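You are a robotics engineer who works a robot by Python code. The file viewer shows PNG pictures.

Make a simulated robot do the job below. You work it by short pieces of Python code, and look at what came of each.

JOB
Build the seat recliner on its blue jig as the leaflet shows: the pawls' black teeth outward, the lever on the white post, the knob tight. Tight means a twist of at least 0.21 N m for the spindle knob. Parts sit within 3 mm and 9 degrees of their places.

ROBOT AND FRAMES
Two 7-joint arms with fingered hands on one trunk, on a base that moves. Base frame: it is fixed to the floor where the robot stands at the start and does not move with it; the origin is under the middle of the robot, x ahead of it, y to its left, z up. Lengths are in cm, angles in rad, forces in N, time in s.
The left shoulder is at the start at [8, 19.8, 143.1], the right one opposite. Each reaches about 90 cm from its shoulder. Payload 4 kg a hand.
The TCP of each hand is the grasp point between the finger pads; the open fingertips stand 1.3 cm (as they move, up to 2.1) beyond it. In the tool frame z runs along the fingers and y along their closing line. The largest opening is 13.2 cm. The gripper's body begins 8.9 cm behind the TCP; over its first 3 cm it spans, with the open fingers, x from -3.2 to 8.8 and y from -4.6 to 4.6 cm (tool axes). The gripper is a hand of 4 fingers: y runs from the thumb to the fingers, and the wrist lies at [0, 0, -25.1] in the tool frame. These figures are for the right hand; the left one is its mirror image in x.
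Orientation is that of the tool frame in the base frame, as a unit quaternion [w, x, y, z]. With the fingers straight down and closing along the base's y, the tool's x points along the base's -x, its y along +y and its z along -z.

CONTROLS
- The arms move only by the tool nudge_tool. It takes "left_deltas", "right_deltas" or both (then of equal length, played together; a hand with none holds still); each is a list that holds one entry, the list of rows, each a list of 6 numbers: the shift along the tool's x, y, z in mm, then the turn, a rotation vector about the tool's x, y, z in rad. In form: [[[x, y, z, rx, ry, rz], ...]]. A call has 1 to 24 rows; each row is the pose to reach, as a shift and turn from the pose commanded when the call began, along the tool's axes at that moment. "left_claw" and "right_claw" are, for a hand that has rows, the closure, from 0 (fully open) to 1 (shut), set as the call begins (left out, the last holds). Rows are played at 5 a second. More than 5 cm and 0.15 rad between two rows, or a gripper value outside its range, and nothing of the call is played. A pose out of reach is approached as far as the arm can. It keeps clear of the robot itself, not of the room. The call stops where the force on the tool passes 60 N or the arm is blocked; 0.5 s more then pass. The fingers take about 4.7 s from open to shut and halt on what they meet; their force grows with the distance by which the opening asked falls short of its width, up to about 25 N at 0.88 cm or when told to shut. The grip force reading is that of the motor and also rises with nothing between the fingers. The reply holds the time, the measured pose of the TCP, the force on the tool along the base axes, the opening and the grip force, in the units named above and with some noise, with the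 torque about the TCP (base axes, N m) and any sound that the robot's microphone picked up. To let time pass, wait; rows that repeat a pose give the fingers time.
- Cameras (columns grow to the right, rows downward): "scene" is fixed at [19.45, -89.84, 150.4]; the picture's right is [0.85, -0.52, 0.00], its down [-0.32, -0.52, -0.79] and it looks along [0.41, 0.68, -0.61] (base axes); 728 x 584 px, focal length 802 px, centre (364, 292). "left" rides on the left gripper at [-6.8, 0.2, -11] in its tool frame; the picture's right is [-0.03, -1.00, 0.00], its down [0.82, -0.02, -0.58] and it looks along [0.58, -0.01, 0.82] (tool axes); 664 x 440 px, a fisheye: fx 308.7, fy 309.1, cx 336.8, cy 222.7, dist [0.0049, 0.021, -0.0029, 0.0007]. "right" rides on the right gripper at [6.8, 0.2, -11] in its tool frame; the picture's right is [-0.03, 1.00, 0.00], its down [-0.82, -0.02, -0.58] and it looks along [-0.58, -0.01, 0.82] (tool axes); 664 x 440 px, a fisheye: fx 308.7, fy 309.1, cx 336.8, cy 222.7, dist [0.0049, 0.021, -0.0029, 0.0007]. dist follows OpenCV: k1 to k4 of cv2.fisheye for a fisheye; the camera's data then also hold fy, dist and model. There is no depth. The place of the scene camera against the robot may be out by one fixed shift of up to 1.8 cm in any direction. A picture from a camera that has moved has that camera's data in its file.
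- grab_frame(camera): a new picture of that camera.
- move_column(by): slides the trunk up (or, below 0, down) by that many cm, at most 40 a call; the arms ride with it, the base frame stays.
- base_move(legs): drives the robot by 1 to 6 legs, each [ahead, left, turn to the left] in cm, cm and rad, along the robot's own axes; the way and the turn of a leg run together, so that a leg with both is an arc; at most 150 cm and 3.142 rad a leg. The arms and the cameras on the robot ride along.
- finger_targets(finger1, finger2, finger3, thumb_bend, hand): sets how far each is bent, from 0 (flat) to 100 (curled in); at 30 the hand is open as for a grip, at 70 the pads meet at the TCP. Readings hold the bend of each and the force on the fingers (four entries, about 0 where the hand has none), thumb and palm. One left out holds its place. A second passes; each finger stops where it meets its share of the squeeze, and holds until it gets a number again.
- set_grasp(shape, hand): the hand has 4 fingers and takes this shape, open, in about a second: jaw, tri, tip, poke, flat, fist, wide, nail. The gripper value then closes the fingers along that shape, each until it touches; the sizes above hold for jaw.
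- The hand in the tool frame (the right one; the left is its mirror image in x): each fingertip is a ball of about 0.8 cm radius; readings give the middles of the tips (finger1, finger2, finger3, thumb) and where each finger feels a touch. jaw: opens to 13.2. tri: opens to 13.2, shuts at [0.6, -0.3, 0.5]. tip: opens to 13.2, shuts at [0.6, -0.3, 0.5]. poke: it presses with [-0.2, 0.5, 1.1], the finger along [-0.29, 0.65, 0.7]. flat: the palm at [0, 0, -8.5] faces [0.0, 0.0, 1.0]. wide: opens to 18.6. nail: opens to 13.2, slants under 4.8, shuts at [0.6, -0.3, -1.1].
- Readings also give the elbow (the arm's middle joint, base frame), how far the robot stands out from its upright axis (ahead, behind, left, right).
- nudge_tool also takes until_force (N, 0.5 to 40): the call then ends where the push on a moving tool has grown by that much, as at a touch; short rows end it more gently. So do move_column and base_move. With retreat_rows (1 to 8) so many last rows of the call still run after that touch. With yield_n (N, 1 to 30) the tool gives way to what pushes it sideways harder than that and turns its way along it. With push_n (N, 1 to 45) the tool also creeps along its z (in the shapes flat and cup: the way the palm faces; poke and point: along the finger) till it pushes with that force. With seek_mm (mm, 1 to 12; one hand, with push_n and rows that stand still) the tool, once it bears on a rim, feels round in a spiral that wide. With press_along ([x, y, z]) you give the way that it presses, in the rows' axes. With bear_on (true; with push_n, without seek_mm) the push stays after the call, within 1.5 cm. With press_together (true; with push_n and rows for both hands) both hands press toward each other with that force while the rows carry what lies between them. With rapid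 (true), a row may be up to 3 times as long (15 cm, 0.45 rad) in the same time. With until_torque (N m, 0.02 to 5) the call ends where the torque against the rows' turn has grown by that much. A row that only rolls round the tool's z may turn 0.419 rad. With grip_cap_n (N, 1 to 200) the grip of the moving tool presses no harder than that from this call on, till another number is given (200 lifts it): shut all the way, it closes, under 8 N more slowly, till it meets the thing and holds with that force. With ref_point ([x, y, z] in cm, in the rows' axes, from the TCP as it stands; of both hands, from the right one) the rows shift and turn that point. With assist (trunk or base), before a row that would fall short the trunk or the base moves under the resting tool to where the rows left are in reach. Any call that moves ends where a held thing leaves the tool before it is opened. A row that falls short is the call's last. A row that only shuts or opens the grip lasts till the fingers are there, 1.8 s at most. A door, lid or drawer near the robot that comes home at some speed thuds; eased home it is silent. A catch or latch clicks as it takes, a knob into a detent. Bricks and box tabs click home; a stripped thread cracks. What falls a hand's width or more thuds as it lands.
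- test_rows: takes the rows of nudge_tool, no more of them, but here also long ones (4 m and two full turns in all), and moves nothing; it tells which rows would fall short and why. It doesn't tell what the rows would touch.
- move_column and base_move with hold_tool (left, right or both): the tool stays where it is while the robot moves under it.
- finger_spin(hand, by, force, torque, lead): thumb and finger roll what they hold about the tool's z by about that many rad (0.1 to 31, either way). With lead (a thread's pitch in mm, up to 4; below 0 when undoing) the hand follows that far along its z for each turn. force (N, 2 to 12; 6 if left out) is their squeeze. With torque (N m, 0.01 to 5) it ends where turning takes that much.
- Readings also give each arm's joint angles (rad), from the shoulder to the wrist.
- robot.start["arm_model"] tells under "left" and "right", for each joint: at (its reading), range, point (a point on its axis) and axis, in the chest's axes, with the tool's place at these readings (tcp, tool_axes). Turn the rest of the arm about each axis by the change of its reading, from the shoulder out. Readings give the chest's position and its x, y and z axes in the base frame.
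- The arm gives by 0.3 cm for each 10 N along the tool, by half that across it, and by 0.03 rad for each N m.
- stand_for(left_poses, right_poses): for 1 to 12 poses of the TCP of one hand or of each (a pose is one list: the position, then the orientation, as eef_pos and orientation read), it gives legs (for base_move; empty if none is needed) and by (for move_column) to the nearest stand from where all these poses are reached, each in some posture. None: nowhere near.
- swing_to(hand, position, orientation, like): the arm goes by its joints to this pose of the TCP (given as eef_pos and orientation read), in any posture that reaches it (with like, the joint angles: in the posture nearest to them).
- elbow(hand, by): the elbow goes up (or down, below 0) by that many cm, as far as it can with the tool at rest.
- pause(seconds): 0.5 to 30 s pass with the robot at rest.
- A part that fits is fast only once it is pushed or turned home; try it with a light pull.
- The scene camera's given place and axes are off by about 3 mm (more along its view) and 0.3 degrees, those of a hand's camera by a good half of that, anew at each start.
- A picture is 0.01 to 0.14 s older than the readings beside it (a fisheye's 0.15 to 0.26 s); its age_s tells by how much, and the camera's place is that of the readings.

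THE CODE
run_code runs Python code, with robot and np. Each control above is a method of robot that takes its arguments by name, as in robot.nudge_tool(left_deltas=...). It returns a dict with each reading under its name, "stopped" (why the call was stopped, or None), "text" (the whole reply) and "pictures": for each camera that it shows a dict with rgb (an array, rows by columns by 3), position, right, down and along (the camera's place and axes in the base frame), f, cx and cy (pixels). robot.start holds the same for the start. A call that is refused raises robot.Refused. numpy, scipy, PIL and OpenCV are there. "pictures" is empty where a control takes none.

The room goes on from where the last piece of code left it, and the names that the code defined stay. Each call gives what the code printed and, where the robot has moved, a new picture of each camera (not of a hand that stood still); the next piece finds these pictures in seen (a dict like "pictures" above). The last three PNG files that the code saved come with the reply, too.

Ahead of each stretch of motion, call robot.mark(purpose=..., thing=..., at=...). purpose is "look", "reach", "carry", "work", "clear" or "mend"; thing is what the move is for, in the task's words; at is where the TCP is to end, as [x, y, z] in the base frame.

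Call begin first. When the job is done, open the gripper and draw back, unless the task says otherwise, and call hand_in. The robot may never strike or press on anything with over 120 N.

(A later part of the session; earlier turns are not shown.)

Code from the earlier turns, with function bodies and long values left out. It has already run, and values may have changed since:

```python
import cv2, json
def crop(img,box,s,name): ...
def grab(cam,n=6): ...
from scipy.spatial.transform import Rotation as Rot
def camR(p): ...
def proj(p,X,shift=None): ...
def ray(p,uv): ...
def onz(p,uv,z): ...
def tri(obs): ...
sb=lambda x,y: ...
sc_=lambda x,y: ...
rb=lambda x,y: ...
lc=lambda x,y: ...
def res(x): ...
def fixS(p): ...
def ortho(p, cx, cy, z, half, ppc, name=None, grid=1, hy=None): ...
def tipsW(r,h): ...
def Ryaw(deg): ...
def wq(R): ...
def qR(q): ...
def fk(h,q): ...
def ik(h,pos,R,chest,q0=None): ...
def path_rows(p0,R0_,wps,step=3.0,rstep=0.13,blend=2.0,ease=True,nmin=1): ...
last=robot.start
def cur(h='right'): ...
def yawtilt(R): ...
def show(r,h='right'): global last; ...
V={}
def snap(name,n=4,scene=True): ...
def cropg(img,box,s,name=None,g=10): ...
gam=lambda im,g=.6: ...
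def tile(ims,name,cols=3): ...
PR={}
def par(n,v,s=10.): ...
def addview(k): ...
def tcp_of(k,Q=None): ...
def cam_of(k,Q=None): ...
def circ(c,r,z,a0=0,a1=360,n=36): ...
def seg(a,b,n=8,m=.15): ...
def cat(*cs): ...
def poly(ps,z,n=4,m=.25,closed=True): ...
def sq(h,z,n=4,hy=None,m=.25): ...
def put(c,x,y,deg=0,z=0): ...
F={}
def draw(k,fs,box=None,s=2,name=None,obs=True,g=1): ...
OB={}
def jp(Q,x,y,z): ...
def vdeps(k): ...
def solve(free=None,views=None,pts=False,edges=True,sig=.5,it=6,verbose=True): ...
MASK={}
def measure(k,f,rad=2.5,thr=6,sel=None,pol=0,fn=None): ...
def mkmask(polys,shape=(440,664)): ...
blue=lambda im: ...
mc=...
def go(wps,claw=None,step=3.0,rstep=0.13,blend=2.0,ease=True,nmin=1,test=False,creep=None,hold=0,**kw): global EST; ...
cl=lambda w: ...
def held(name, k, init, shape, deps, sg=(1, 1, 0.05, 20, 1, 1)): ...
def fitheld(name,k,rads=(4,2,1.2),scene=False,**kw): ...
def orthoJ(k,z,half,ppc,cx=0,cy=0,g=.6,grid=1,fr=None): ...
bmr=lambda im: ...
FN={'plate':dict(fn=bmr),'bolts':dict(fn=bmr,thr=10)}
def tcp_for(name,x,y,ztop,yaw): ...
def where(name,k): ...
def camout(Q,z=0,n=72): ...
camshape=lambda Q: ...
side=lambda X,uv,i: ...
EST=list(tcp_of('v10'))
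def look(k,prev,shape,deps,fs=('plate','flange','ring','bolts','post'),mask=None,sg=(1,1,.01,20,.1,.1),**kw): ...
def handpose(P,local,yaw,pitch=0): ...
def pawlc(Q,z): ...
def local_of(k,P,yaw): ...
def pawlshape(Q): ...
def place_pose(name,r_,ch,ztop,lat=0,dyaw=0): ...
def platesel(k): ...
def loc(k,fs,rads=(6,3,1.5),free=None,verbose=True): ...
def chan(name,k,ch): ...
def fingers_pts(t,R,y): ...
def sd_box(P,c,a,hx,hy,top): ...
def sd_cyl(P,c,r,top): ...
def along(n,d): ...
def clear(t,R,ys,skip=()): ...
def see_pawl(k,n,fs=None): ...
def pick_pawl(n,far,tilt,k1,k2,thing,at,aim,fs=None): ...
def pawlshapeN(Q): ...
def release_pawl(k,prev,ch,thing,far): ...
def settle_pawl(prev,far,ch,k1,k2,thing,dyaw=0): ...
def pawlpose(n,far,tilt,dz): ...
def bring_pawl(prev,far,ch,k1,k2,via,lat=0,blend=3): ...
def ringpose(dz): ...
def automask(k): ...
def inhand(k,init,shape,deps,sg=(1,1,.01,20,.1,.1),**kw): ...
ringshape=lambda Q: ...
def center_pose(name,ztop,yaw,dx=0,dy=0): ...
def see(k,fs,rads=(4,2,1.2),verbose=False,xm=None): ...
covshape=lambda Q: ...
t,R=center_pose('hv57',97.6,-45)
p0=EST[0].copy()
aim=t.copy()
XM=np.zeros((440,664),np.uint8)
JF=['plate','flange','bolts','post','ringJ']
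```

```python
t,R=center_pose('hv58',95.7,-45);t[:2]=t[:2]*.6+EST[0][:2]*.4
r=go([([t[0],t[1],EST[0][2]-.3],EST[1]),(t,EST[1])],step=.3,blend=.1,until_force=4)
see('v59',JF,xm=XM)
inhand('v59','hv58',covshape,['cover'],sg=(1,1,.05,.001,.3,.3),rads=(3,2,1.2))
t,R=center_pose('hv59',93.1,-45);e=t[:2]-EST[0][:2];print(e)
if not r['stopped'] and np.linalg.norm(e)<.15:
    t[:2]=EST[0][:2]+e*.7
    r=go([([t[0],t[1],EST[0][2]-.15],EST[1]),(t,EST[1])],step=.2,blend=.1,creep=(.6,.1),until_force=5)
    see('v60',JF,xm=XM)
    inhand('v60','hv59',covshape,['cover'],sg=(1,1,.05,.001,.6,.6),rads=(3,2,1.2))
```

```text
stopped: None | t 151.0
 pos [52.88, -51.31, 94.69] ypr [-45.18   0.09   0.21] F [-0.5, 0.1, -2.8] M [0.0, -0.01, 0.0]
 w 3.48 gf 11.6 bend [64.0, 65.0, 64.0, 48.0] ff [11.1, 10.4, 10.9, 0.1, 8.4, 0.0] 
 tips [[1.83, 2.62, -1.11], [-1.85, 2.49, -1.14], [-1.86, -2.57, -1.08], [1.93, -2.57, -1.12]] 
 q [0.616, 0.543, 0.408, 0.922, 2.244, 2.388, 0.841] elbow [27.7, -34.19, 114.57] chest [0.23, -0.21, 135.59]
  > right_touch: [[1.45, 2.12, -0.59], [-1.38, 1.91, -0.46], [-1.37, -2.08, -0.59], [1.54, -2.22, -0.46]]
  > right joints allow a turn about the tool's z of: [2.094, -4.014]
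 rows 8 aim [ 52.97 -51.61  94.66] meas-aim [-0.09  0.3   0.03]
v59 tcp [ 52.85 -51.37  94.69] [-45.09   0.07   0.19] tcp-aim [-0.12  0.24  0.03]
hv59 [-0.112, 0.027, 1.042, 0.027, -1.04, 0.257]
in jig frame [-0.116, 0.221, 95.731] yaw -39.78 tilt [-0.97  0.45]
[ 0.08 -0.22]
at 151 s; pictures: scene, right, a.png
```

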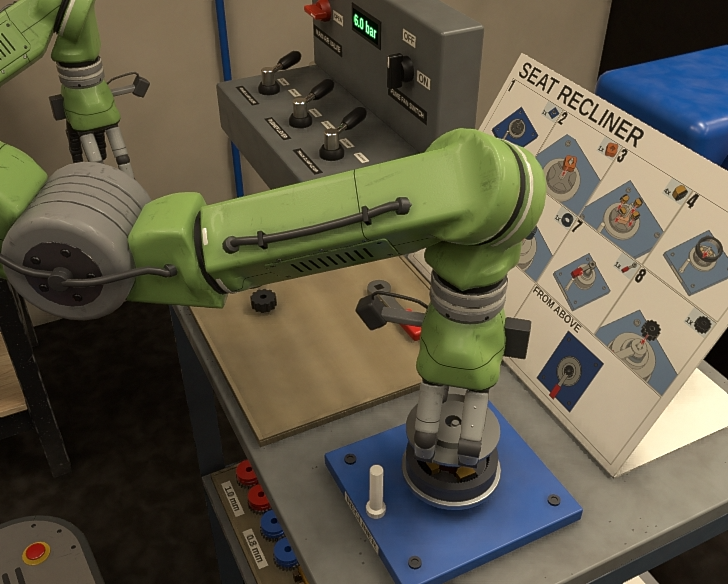

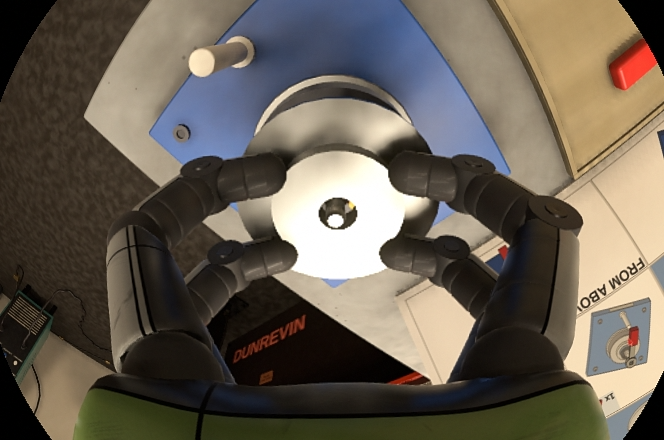

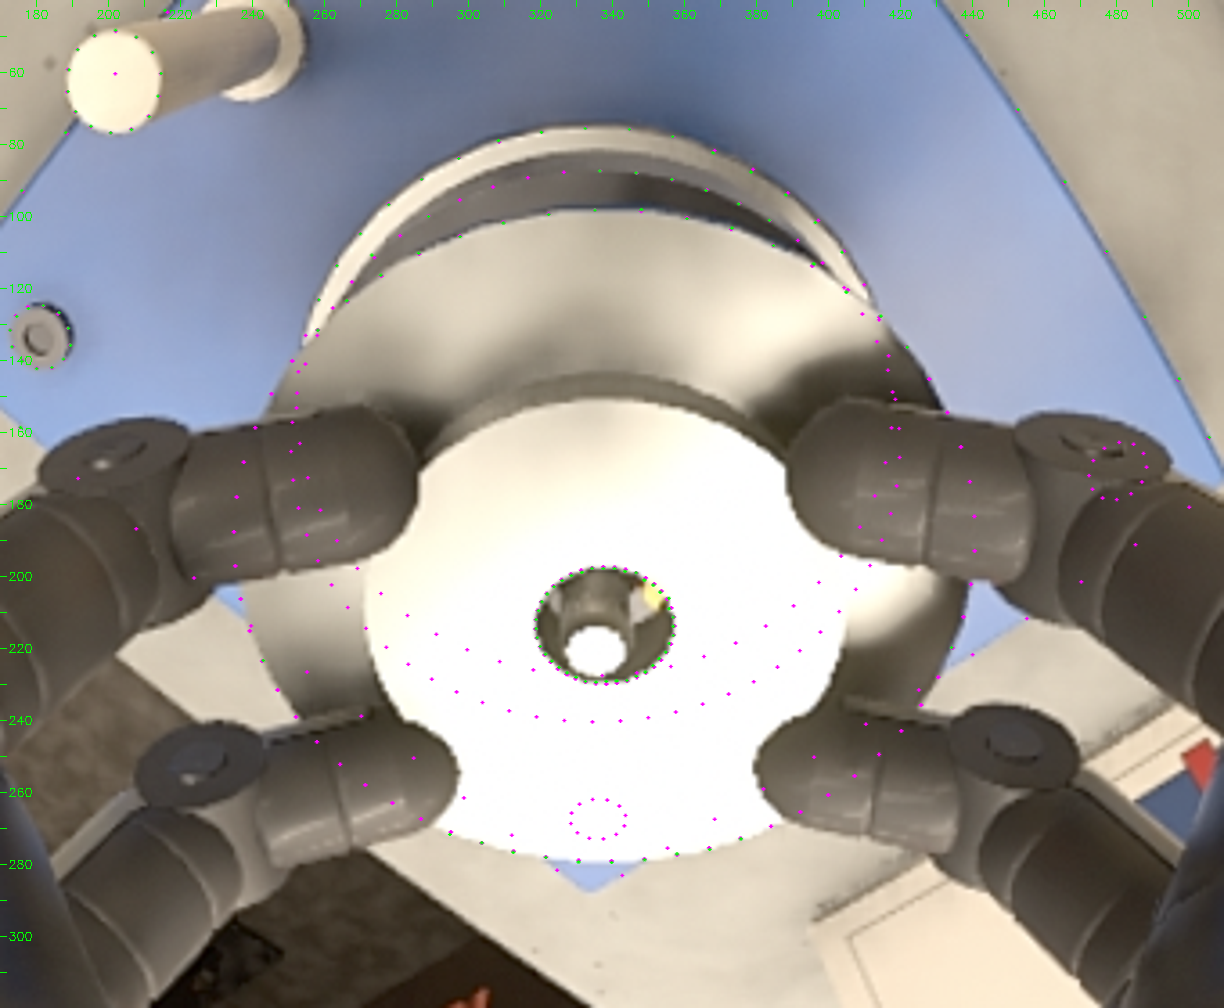

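```python
t,R=center_pose('hv59',95.55,-45);t[:2]=EST[0][:2]+(t[:2]-EST[0][:2])*.7
go([(t,EST[1])],step=.07,ease=False)
see('v60',JF,xm=XM)
inhand('v60','hv59',covshape,['cover'],sg=(1,1,.05,.001,.1,.1),rads=(3,2,1.2))
t,R=center_pose('hv60',93.1,-45);e=t[:2]-EST[0][:2];print(e)
if np.linalg.norm(e)<.15:
    t[:2]=EST[0][:2]+e*.6
    r=go([([t[0],t[1],EST[0][2]-.12],EST[1]),(t,EST[1])],step=.2,blend=.1,creep=(.5,.1),until_force=5)
    aim=EST[0].copy()
    see('v61',JF,xm=XM)
    inhand('v61','hv60',covshape,['cover'],sg=(1,1,.05,.001,.6,.6),rads=(3,2,1.2))
```

```text
stopped: None | t 152.3
 pos [52.92, -51.59, 94.55] ypr [-45.18   0.24   0.27] F [1.0, 0.3, -2.8] M [-0.01, 0.01, 0.0]
 w 3.47 gf 11.9 bend [64.0, 64.0, 64.0, 48.0] ff [10.7, 11.2, 13.0, 0.1, 12.2, 0.1] 
 tips [[1.83, 2.62, -1.11], [-1.79, 2.56, -1.09], [-1.86, -2.57, -1.08], [1.81, -2.66, -1.08]] 
 q [0.62, 0.557, 0.394, 0.913, 2.257, 2.37, 0.85] elbow [28.14, -33.76, 114.53] chest [0.24, -0.22, 135.59]
  > right_touch: [[1.53, 2.11, -0.56], [-1.47, 2.02, -0.46], [-1.41, -2.08, -0.63], [1.29, -2.19, -0.43]]
  > right joints allow a turn about the tool's z of: [2.094, -4.014]
 rows 4 aim [ 52.9  -51.53  94.51] meas-aim [ 0.02 -0.06  0.04]
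v60 tcp [ 52.95 -51.63  94.55] [-45.15   0.14   0.21] tcp-aim [ 0.05 -0.1   0.04]
hv60 [-0.057, 0.05, 1.018, 0.027, -0.947, 0.256]
in jig frame [0.067, -0.045, 95.567] yaw -39.84 tilt [-0.81  0.46]
[-0.08  0.06]
stopped: stopped in row 6 (right hand): the force on the tool changed by as much as was asked; the commanded pose now lies on the row's line, as far along as the tool got | t 153.9
 pos [53.05, -51.7, 94.01] ypr [-45.18   0.24   0.27] F [-2.3, 2.0, -1.7] M [0.0, 0.02, 0.01]
 w 3.51 gf 12.3 bend [64.0, 65.0, 64.0, 47.0] ff [11.9, 10.3, 12.8, 0.1, 12.6, 0.1] 
 tips [[1.83, 2.62, -1.11], [-1.79, 2.56, -1.09], [-1.86, -2.57, -1.08], [1.81, -2.66, -1.08]] 
 q [0.621, 0.562, 0.375, 0.911, 2.274, 2.346, 0.866] elbow [28.0, -34.01, 114.47] chest [0.19, -0.16, 135.59]
  > right_touch: [[1.48, 2.09, -0.64], [-1.33, 1.96, -0.53], [-1.45, -2.14, -0.61], [1.28, -2.21, -0.33]]
  > right joints allow a turn about the tool's z of: [2.094, -4.014]
  > stopped in row 6 (right hand): the force on the tool changed by as much as was asked; the commanded pose now lies on the row's line, as far along as the tool got
 rows 20 aim [ 52.9  -51.6   91.58] meas-aim [ 0.15 -0.1   2.43]
v61 tcp [ 52.94 -51.64  94.02] [-45.09   0.16   0.24] tcp-aim [-0.11  0.06  0.01]
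hv61 [-0.081, 0.033, 1.056, 0.027, -0.438, 0.427]
in jig frame [0.023, -0.055, 95.074] yaw -39.78 tilt [-0.28  0.67]
at 154 s; pictures: scene, right, a.png
```

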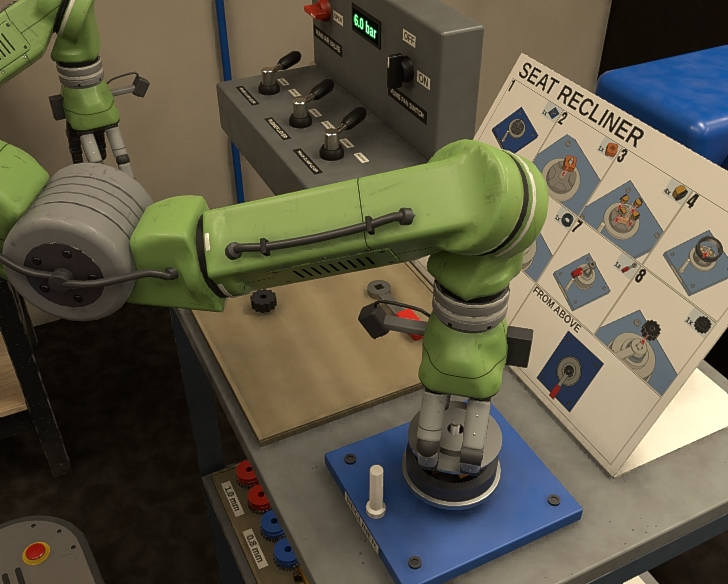

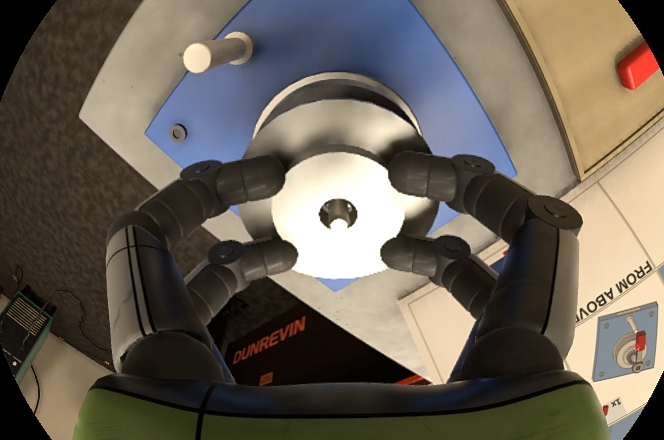

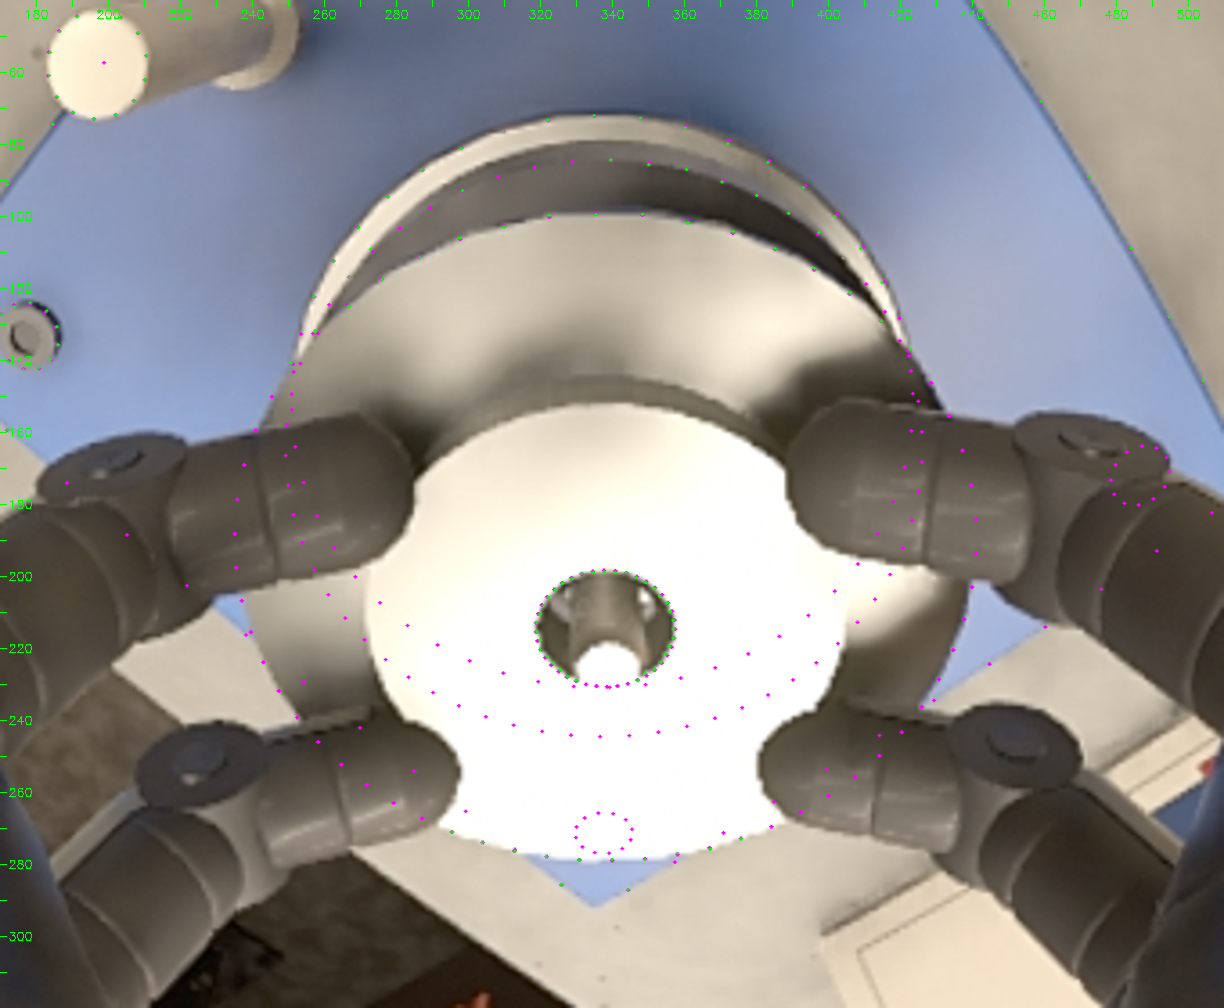

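```python
t=EST[0]+[-.06,.07,0]
r=go([(t+[0,0,-.05],EST[1]),([t[0],t[1],92.05],EST[1])],step=.2,blend=.05,creep=(.5,.1),until_force=7)
aim=EST[0].copy()
see('v62',JF,xm=XM)
inhand('v62','hv61',covshape,['cover'],sg=(1,1,.05,.001,.6,.6),rads=(3,2,1.2));cropg(gam(V['v62_s']['rgb'],.7),(395,405,515,520),8,'b.png');
```

```text
stopped: None | t 157.4
 pos [52.91, -51.64, 91.81] ypr [-45.18   0.09   0.21] F [2.0, -0.6, 1.9] M [-0.04, 0.11, 0.0]
 w 3.55 gf 12.1 bend [64.0, 64.0, 64.0, 47.0] ff [12.1, 11.4, 13.0, 0.1, 12.1, 0.0] 
 tips [[1.83, 2.62, -1.11], [-1.79, 2.56, -1.09], [-1.86, -2.57, -1.08], [1.8, -2.73, -1.02]] 
 q [0.62, 0.564, 0.321, 0.915, 2.33, 2.26, 0.925] elbow [27.6, -33.9, 113.73] chest [0.21, -0.17, 135.6]
  > right_touch: [[1.45, 2.11, -0.59], [-1.36, 1.95, -0.48], [-1.47, -2.09, -0.56], [1.44, -2.22, -0.41]]
  > right joints allow a turn about the tool's z of: [2.094, -4.014]
 rows 17 aim [ 52.88 -51.57  91.55] meas-aim [ 0.03 -0.07  0.26]
v62 tcp [ 52.85 -51.56  91.75] [-45.11   0.11   0.15] tcp-aim [-0.03  0.01  0.2 ]
hv62 [-0.079, 0.048, 1.07, 0.027, -0.417, 0.249]
in jig frame [-0.061, 0.028, 92.817] yaw -39.79 tilt [-0.31  0.4 ]
at 157 s; pictures: scene, right, a.png, b.png
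```

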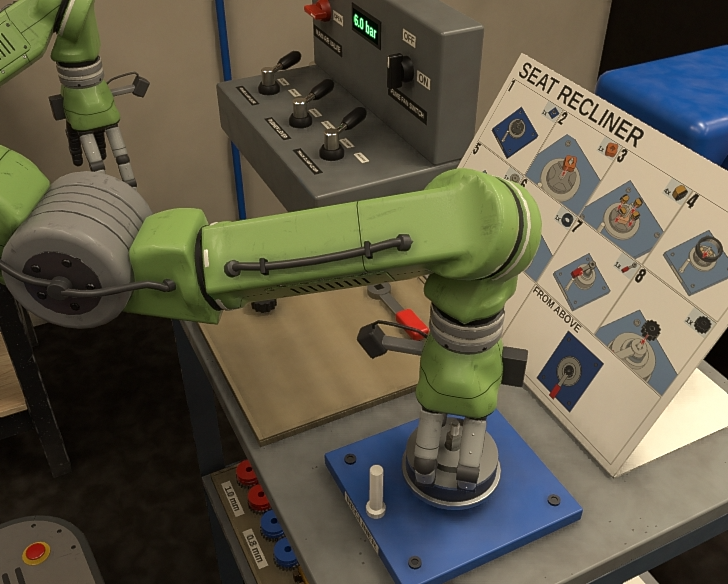

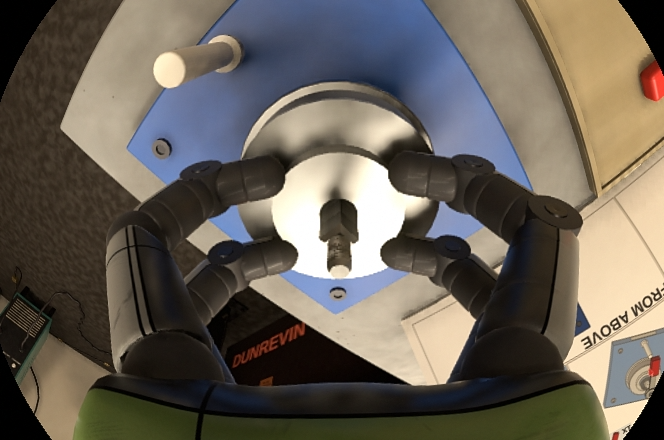

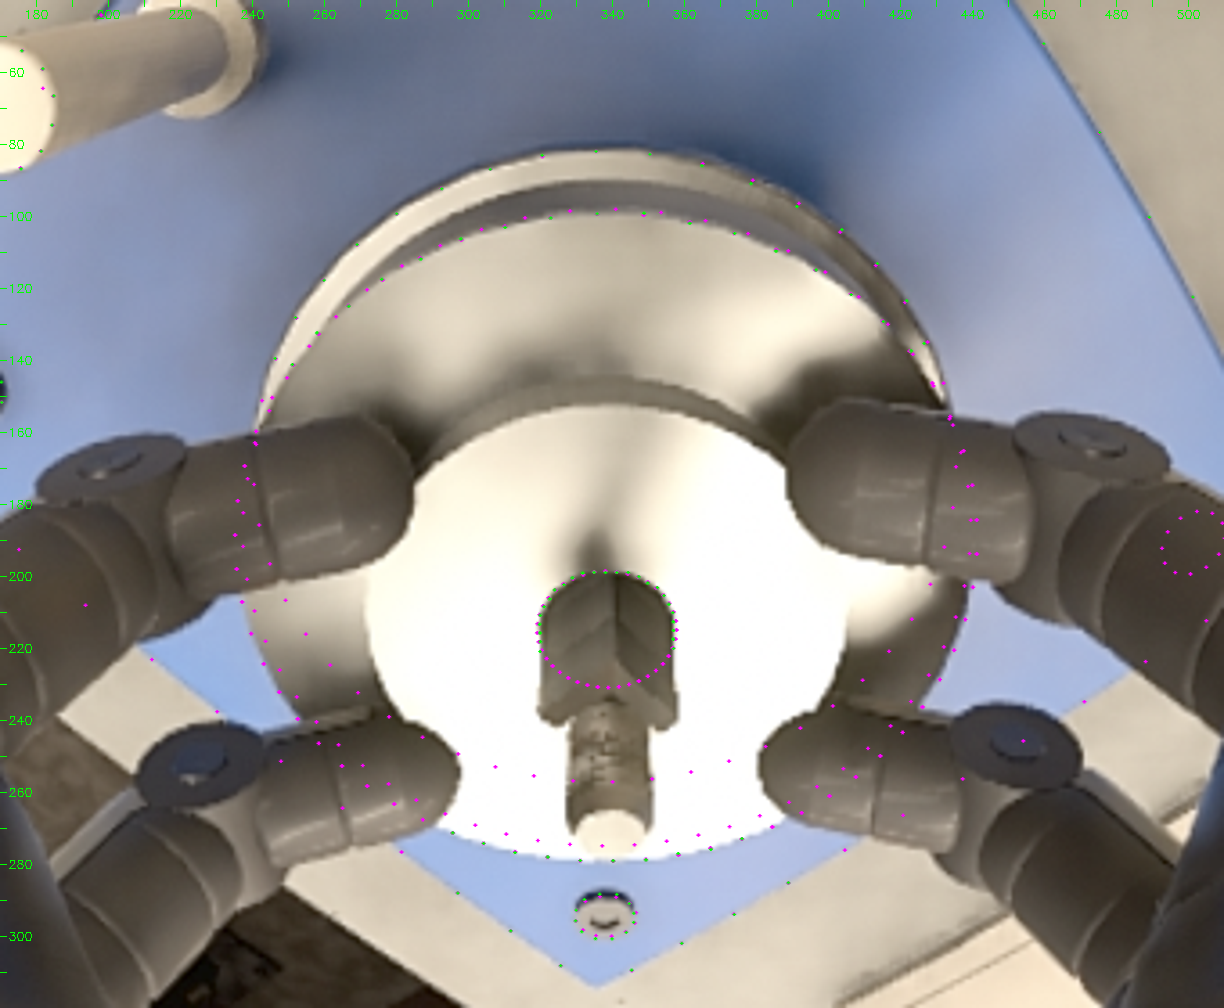

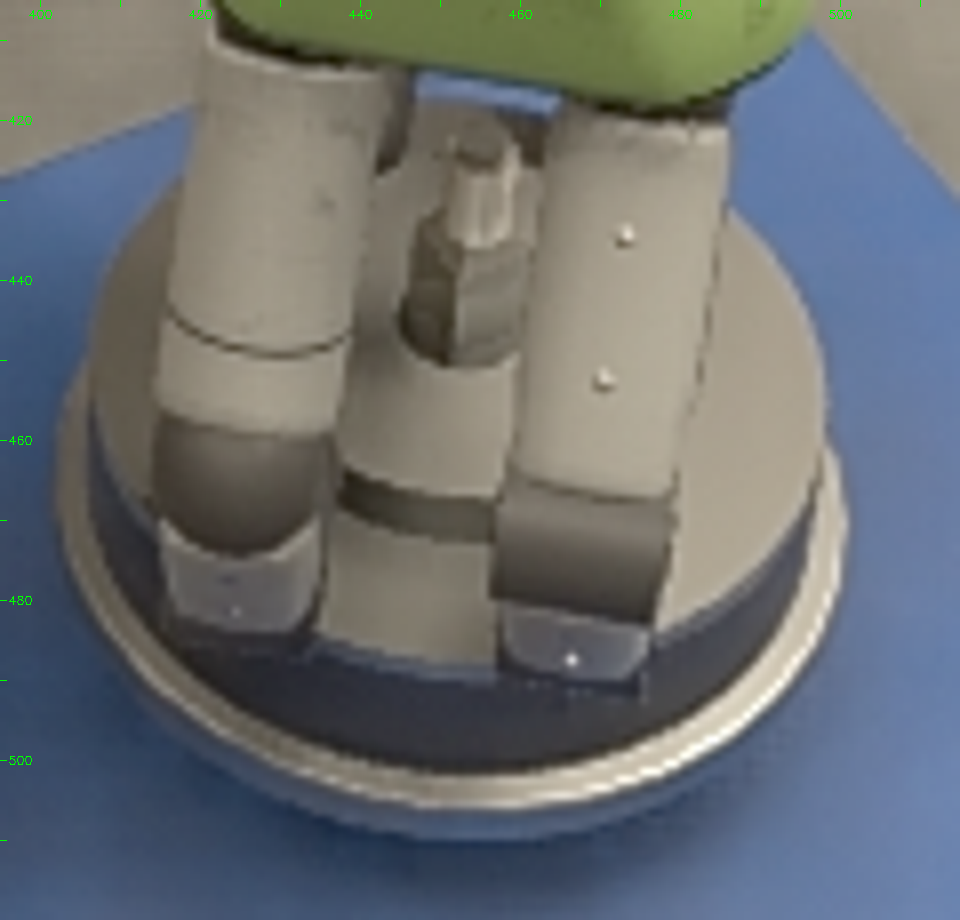

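```python
robot.mark(purpose='clear',thing='cover',at=[52.9,-51.5,97.5])
EST[0]=aim.copy()
go([(EST[0]+[.04,0,.3],EST[1])],claw=cl(4.8),ease=False,nmin=3)
p0=EST[0].copy()
t,R=handpose([*PR['spring'][:2],90.3],[-.08,.05,0],84.7);aim=t.copy()
robot.mark(purpose='reach',thing='spiral spring',at=[float(t[0]),float(t[1]),86.7])
w=[(p0+[0,0,4.5],EST[1]),(p0+[0,3,6],None),(t+[0,-2,3.5],R),(t,R)]
go(w,step=2.6,rstep=.145,test=True)
```

```text
stopped: None | t 158.5
 pos [53.0, -51.34, 91.82] ypr [-45.18   0.24   0.27] F [-0.4, -0.7, 1.0] M [0.01, 0.03, 0.01]
 w 4.84 gf 0.0 bend [59.0, 59.0, 59.0, 40.0] ff [0.0, 0.0, 0.0, 0.0, 0.0, 0.0] 
 tips [[1.74, 3.18, -1.1], [-1.8, 3.08, -1.05], [-1.79, -3.26, -1.09], [1.88, -3.17, -1.1]] 
 q [0.618, 0.565, 0.321, 0.913, 2.33, 2.262, 0.925] elbow [28.17, -33.88, 113.51] chest [0.21, -0.18, 135.59]
  > right joints allow a turn about the tool's z of: [2.094, -4.014]
 rows 3 aim [ 52.92 -51.57  91.85] meas-aim [ 0.08  0.23 -0.03]
21 every row is in reach
right fingertips at the last pose, as now bent (base frame): [[47.5, -12.5, 91.4], [47.8, -8.9, 91.4], [54.2, -9.5, 91.4], [53.9, -13.1, 91.4]]
at 158 s; pictures: scene, right
```

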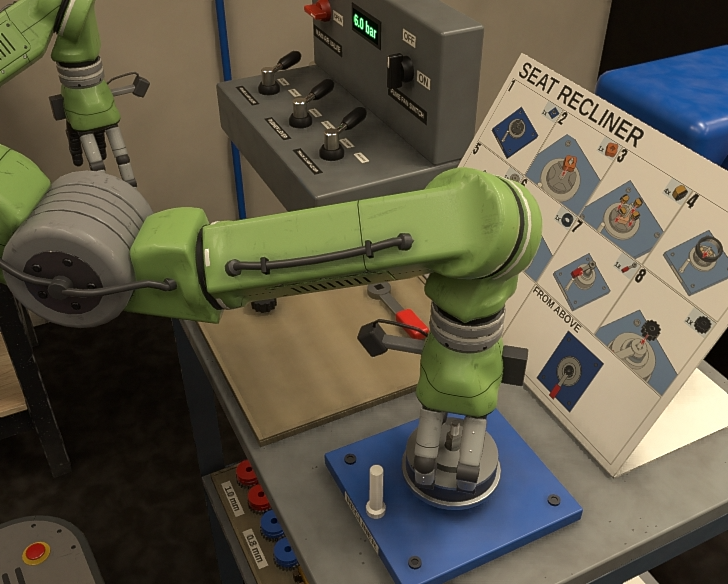

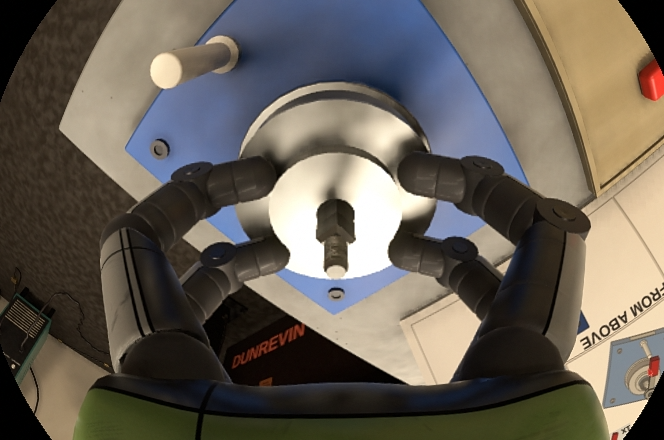

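```python
go(w,step=2.6,rstep=.145)
par('coverJ',[0,0,92.8]);F['coverJ']=(['jig','cover','coverJ'],lambda Q:put(circ(Q['coverJ'],Q['cover'][2],Q['coverJ'][2]+Q['cover'][3]-Q['cover'][5],n=60),*Q['jig']))
# tray rim (inner top edges) as a landmark that stays
par('tray',[55.2,-23.9,-5.3,14.0,14.6,87.1]);F['tray']=(['tray'],lambda Q:put(sq(Q['tray'][3],Q['tray'][5],30,Q['tray'][4],.03),*Q['tray'][:3]))
see('v63',['knob','lever'],verbose=True)
for rad in(2,1.2): measure('v63_s','coverJ',rad);solve(free=['coverJ'],views=['v63_s'],it=3,verbose=rad<2)
tile([ortho(cam_of(k),50.9,-11.05,87.6,2.4,90) for k in('v63','v54','v3','v14','v40','s0')],'a.png')
c=cam_of('v1');print([onz(c,np.array(uv)/2,87.1) for uv in[(404,440),(923,435)]]);c=cam_of('s0');print([onz(c,sb(*uv),87.1) for uv in[(22,274),(820,58),(1306,581),(360,926)]])
```

```text
stopped: None | t 163.6
 pos [50.55, -10.86, 90.55] ypr [84.89  0.01  0.32] F [-0.6, 0.1, 0.0] M [0.01, -0.01, 0.02]
 w 4.84 gf 0.0 bend [59.0, 59.0, 59.0, 40.0] ff [0.1, 0.0, 0.0, 0.0, 0.0, 0.1] 
 tips [[1.74, 3.18, -1.1], [-1.81, 3.15, -1.13], [-1.79, -3.26, -1.09], [1.86, -3.32, -1.05]] 
 q [-0.202, -0.096, 0.923, 1.037, 2.246, 2.382, -0.609] elbow [20.76, -16.76, 110.3] chest [0.3, -0.01, 135.65]
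  > right joints allow a turn about the tool's z of: [3.84, -2.618]
 rows 21 aim [ 50.94 -10.96  90.3 ] meas-aim [-0.39  0.1   0.25]
Pv63 [-0.005, 0.02, 0.018, -0.0, -0.0, 0.0] +- [0.01, 0.008, 0.024, 0.001, 0.001, 0.001]
{'v63/knob': (12, 0.15), 'v63/lever': (14, 0.13)}
v63 tcp [ 50.66 -10.86  90.5 ] [84.92  0.    0.33] tcp-aim [ 0.11  0.   -0.05]
coverJ [-0.14, -0.103, 92.999] +- [0.049, 0.067, 0.094]
{'v63_s/coverJ': (60, 0.1)}
[array([ 68.5 , -39.56,  87.1 ]), array([71.66, -8.37, 87.1 ])]
[array([42.6 , -5.83, 87.1 ]), array([71.56, -8.6 , 87.1 ]), array([ 68.68, -39.34,  87.1 ]), array([ 39.7 , -36.84,  87.1 ])]
at 164 s; pictures: scene, right, a.png
```

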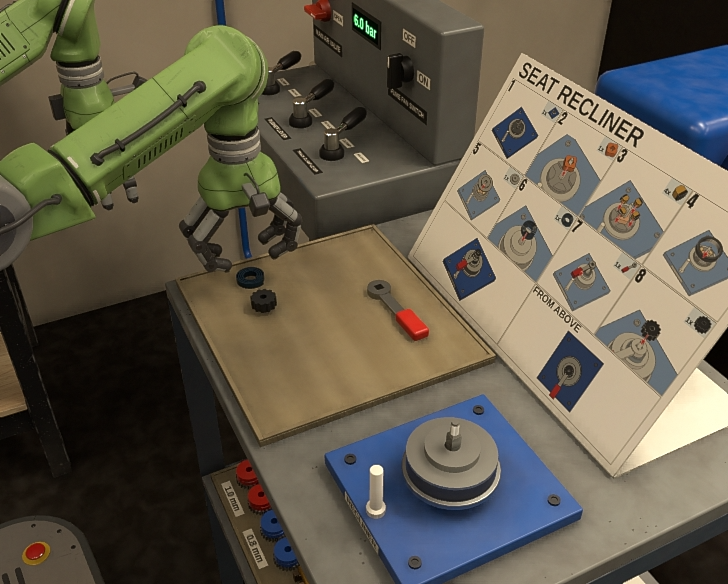

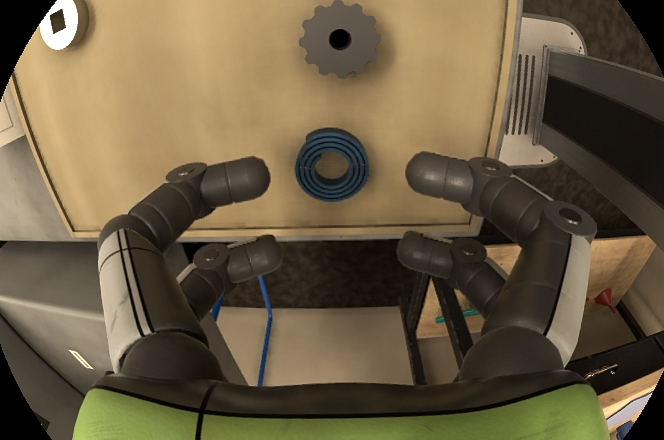

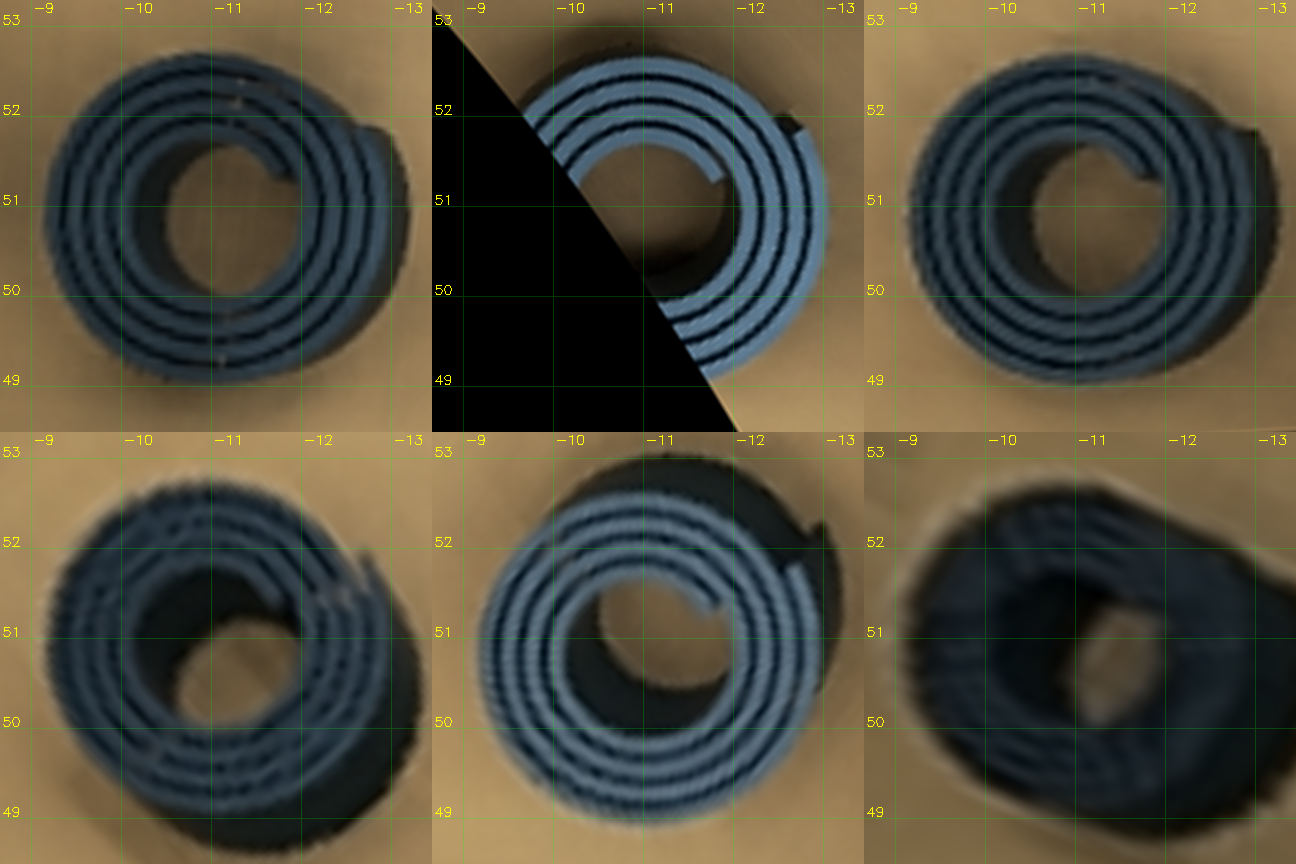

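```python
par('spr',[50.88,-11.05,-63,87.7]);par('sprs',[1.74,.78,.23])
def spiral(r0,p,a0,a1,n):
    a=np.radians(np.linspace(a0,a1,n));r=r0+p*a/2/np.pi;return np.stack([r*np.cos(a),r*np.sin(a),0*a],1),np.stack([-np.sin(a),np.cos(a),0*a],1)
sprshape=lambda Q:cat(spiral(Q['sprs'][0],Q['sprs'][2],20,352,44),spiral(Q['sprs'][1],Q['sprs'][2],10,340,24))
F['spr']=(['spr','sprs'],lambda Q:put(sprshape(Q),*Q['spr']))
def farside(k,c):
    C=cam_of(k)['position']
    return lambda X,uv,i:(1 if i<44 else -1)*((X[:2]-c[:2])@(X[:2]-C[:2]))>0
for rad in(3,2,1.2):
    for k in('v63','v54','v3','v14','v40','v38','v53','v17'): measure(k,'spr',rad,sel=farside(k,PR['spr']))
    solve(free=['spr','sprs'],verbose=False,it=2)
print(PR['spr'],PR['sprs'])
c1,c4,cs=cam_of('v1'),cam_of('v4'),cam_of('s0')
A=np.array([tri(o)[0] for o in([(c1,(337.5,247)),(c4,(141,180)),(cs,(443,262))],[(c1,(307,294.5)),(c4,(47,237)),(cs,(477,238))],[(c1,(255,274.5)),(cs,(496,279))],[(c1,(391,220)),(cs,(408,258))],[(c1,(247.5,338.5)),(cs,(528.5,230))])]);print(A)
ex=Rot.from_euler('z',-5.3,degrees=True).apply([0,-1,0]);up=A[4]-A[3];up-=ex*(up@ex);up/=np.linalg.norm(up)
def leaf(k,c,half,ppc):
    p=cam_of(k);g=(np.arange(int(2*half*ppc))+.5)/ppc-half;X=c+g[None,:,None]*ex-g[:,None,None]*up;uv=(proj(p,X)-.5).astype(np.float32);im=cv2.remap(gam(p['rgb'],.5),uv[...,0],uv[...,1],cv2.INTER_CUBIC);cv2.putText(im,k,(3,15),0,.5,(255,255,0),1);return im
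cand=[]
for k in V:
    if 'P'+k in PR:
        p=cam_of(k);uv=proj(p,A[4]);d=A[4]-p['position']
        if 10<uv[0]<654 and 10<uv[1]<375 and np.hypot(uv[0]-337,uv[1]-223)<335 and not MASK.get(k,mc)[int(uv[1]),int(uv[0])]: cand.append((np.linalg.norm(d),k))
cand.sort();print(cand)
tile([leaf(k,A[4],2.2,90) for d,k in cand[:8]]+[leaf('s0',A[4],2.2,90)],'a.png')
```

```text
[ 50.92 -11.04 -62.98  87.67] [1.73 0.75 0.27]
[[ 72.47 -23.49  89.27]
 [ 74.9  -26.87  93.98]
 [ 73.25 -32.82  92.12]
 [ 71.6  -16.97  86.3 ]
 [ 76.68 -33.55  98.36]]
[(np.float64(30.51603338835853), 'v52'), (np.float64(34.10565429729818), 'v1')]
at 164 s; pictures: a.png
```

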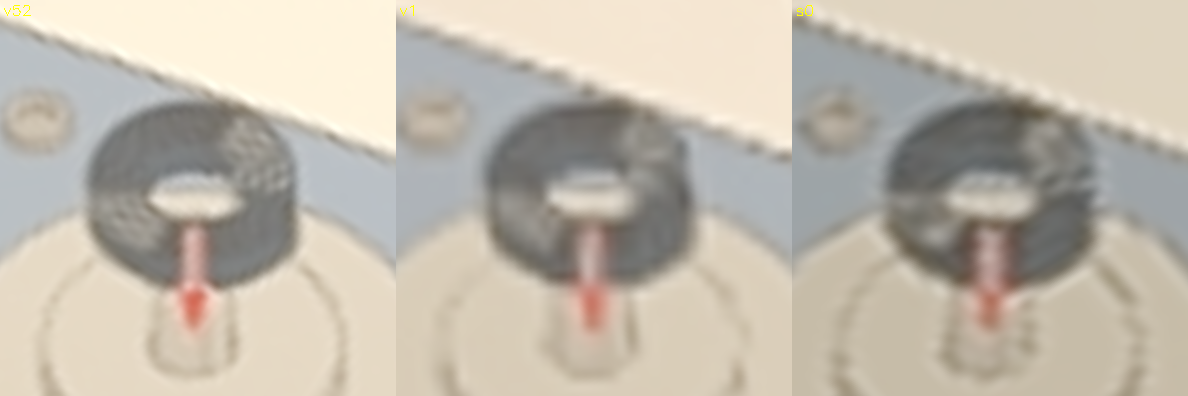

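```python
nrm=np.cross(ex,up)
def onleaf(p,uv): d=ray(p,uv);return p['position']+d*((A[3]-p['position'])@nrm)/(d@nrm)
ims=[]
for P0 in(onleaf(cam_of('v42'),(608,182)),onleaf(cam_of('v5'),(55,243))):
    cand=[]
    for k in V:
        if 'P'+k in PR:
            p=cam_of(k);uv=proj(p,P0);d=P0-p['position']
            if 10<uv[0]<654 and 10<uv[1]<375 and np.hypot(uv[0]-337,uv[1]-223)<335 and not MASK.get(k,mc)[int(uv[1]),int(uv[0])]: cand.append((round(np.linalg.norm(d),1),k))
    cand.sort();print(cand[:9]);ims+=[leaf(k,P0,1.6,130) for d,k in cand[:9:3]]
tile(ims,'a.png')
```

```text
[(np.float64(19.4), 'v23'), (np.float64(19.6), 'v25'), (np.float64(23.2), 'v45'), (np.float64(23.3), 'v42'), (np.float64(23.3), 'v44'), (np.float64(23.4), 'v43'), (np.float64(24.1), 'v41'), (np.float64(25.4), 'v27'), (np.float64(25.4), 'v28')]
[(np.float64(15.2), 'v5'), (np.float64(15.2), 'v7'), (np.float64(15.3), 'v6'), (np.float64(16.9), 'v8'), (np.float64(18.8), 'v38'), (np.float64(19.0), 'v40'), (np.float64(19.6), 'v4'), (np.float64(19.9), 'v31'), (np.float64(19.9), 'v31a')]
at 164 s; pictures: a.png
```

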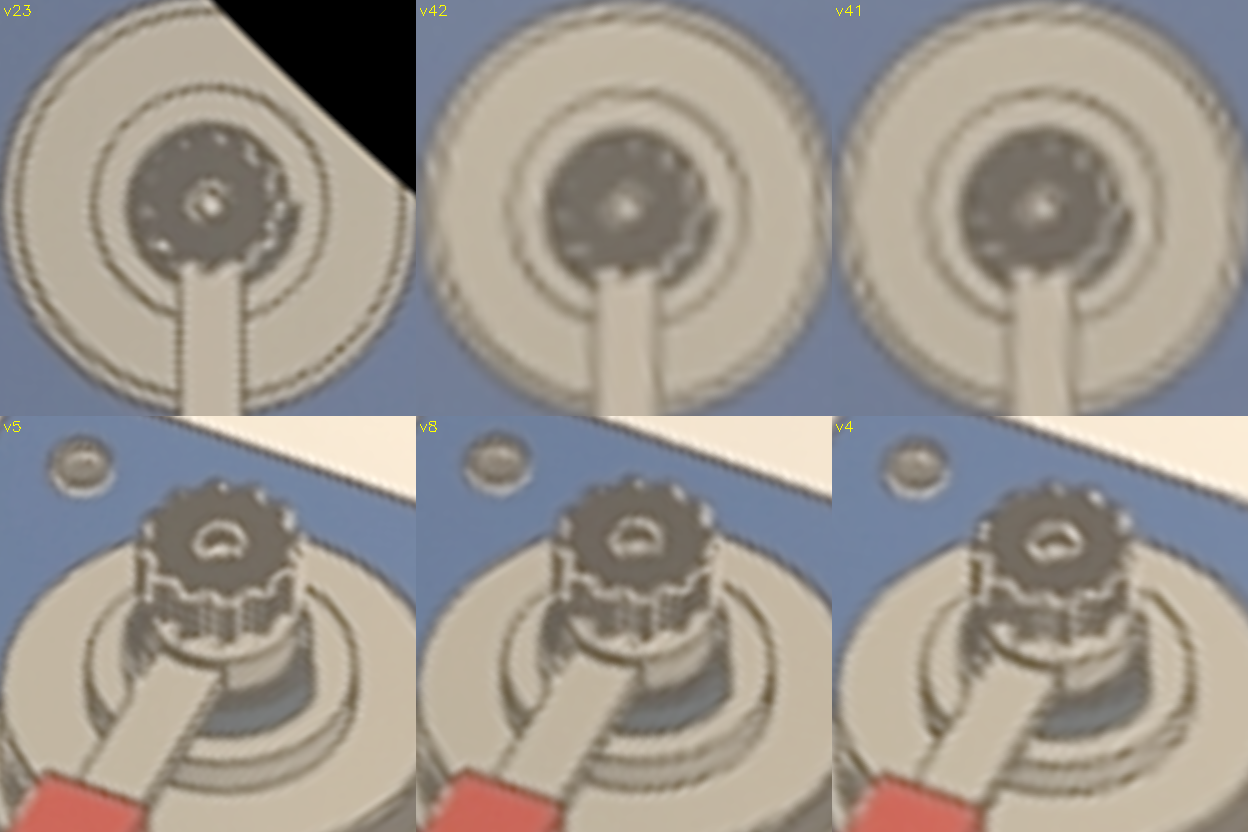

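```python
par('tray',[55.63,-22.65,-5.25,14.5,15.5,87.1])
def traysel(k):
    C=cam_of(k)['position'];J=PR['tray'];c=Rot.from_euler('z',-J[2],degrees=True).apply(C-[J[0],J[1],0]);a,b=J[3:5]
    ok=[c[0]<a,c[1]<b,c[0]>-a,c[1]>-b];return lambda X,uv,i:ok[i//30]
for rad in(3,1.5):
    for k in('v1','v3','v4','v9','v14','v23','v30','v38','v46','v53','v63'): measure(k,'tray',rad,sel=traysel(k))
    solve(free=['tray'],verbose=False,it=3)
def loc(k,fs,rads=(6,3,1.5),free=None,verbose=True):
    for rad in rads:
        for f in fs:
            kw=dict(FN.get(f,{}))
            if f=='plate': kw['sel']=platesel(k)
            if f=='tray': kw['sel']=traysel(k)
            measure(k,f,min(rad,2.5) if f=='tray' else rad,**kw)
        solve(free=free or ['P'+k],views=[k],it=3,sig=max(.5,rad/3),verbose=verbose and rad==rads[-1])
print(PR['tray']);solve(free=['Pv63'],views=['v63']);EST[:]=tcp_of('v63');print(EST[0])
EST[0]=EST[0]*.7+aim*.3
t,R=handpose([*PR['spr'][:2],87.2],[-.08,.05,0],84.7)
go([(t+[0,0,1.8],R),(t,R)],claw=cl(3.4),step=.4,blend=.5,creep=(.8,.1),until_force=3)
SF=['knob','lever','tray']
see('v64',SF,verbose=True);print(t)
draw('v64',['spr','tray'],(200,100,480,320),4.5,'a.png',g=.7);
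```

```text
[ 55.54 -22.63  -5.3   14.46  15.46  87.23]
Pv63 [-0.014, 0.014, 0.003, -0.001, -0.001, 0.001] +- [0.005, 0.007, 0.009, 0.001, 0.001, 0.001]
{'v63/knob': (12, 0.18), 'v63/lever': (14, 0.15), 'v63/spr': (38, 0.18), 'v63/tray': (26, 0.13)}
[ 50.65 -10.86  90.48]
stopped: stopped in row 18 (right hand): the force on the tool changed by as much as was asked; the commanded pose now lies on the row's line, as far along as the tool got | t 167.8
 pos [50.95, -11.15, 86.78] ypr [84.57 -0.16  0.01] F [0.4, 0.6, 0.3] M [0.01, 0.0, -0.01]
 w 3.35 gf 0.0 bend [64.0, 64.0, 64.0, 49.0] ff [0.1, 0.0, 0.1, 0.0, 0.1, 0.1] 
 tips [[1.83, 2.47, -1.06], [-1.77, 2.54, -1.07], [-1.82, -2.48, -1.12], [1.82, -2.49, -1.11]] 
 q [-0.197, -0.056, 0.794, 1.049, 2.347, 2.234, -0.504] elbow [20.74, -17.3, 108.85] chest [0.31, -0.01, 135.65]
  > right joints allow a turn about the tool's z of: [3.665, -2.618]
  > stopped in row 18 (right hand): the force on the tool changed by as much as was asked; the commanded pose now lies on the row's line, as far along as the tool got
 rows 19 aim [ 50.98 -10.97  86.4 ] meas-aim [-0.03 -0.18  0.38]
Pv64 [0.045, 0.045, -0.105, -0.0, -0.001, -0.001] +- [0.007, 0.006, 0.008, 0.001, 0.001, 0.001]
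{'v64/knob': (12, 0.32), 'v64/tray': (28, 0.19)}
v64 tcp [ 51.08 -11.04  86.64] [84.43 -0.14 -0.13] tcp-aim [ 0.13  0.11 -0.14]
[ 50.98 -10.97  87.2 ]
at 168 s; pictures: scene, right, a.png
```

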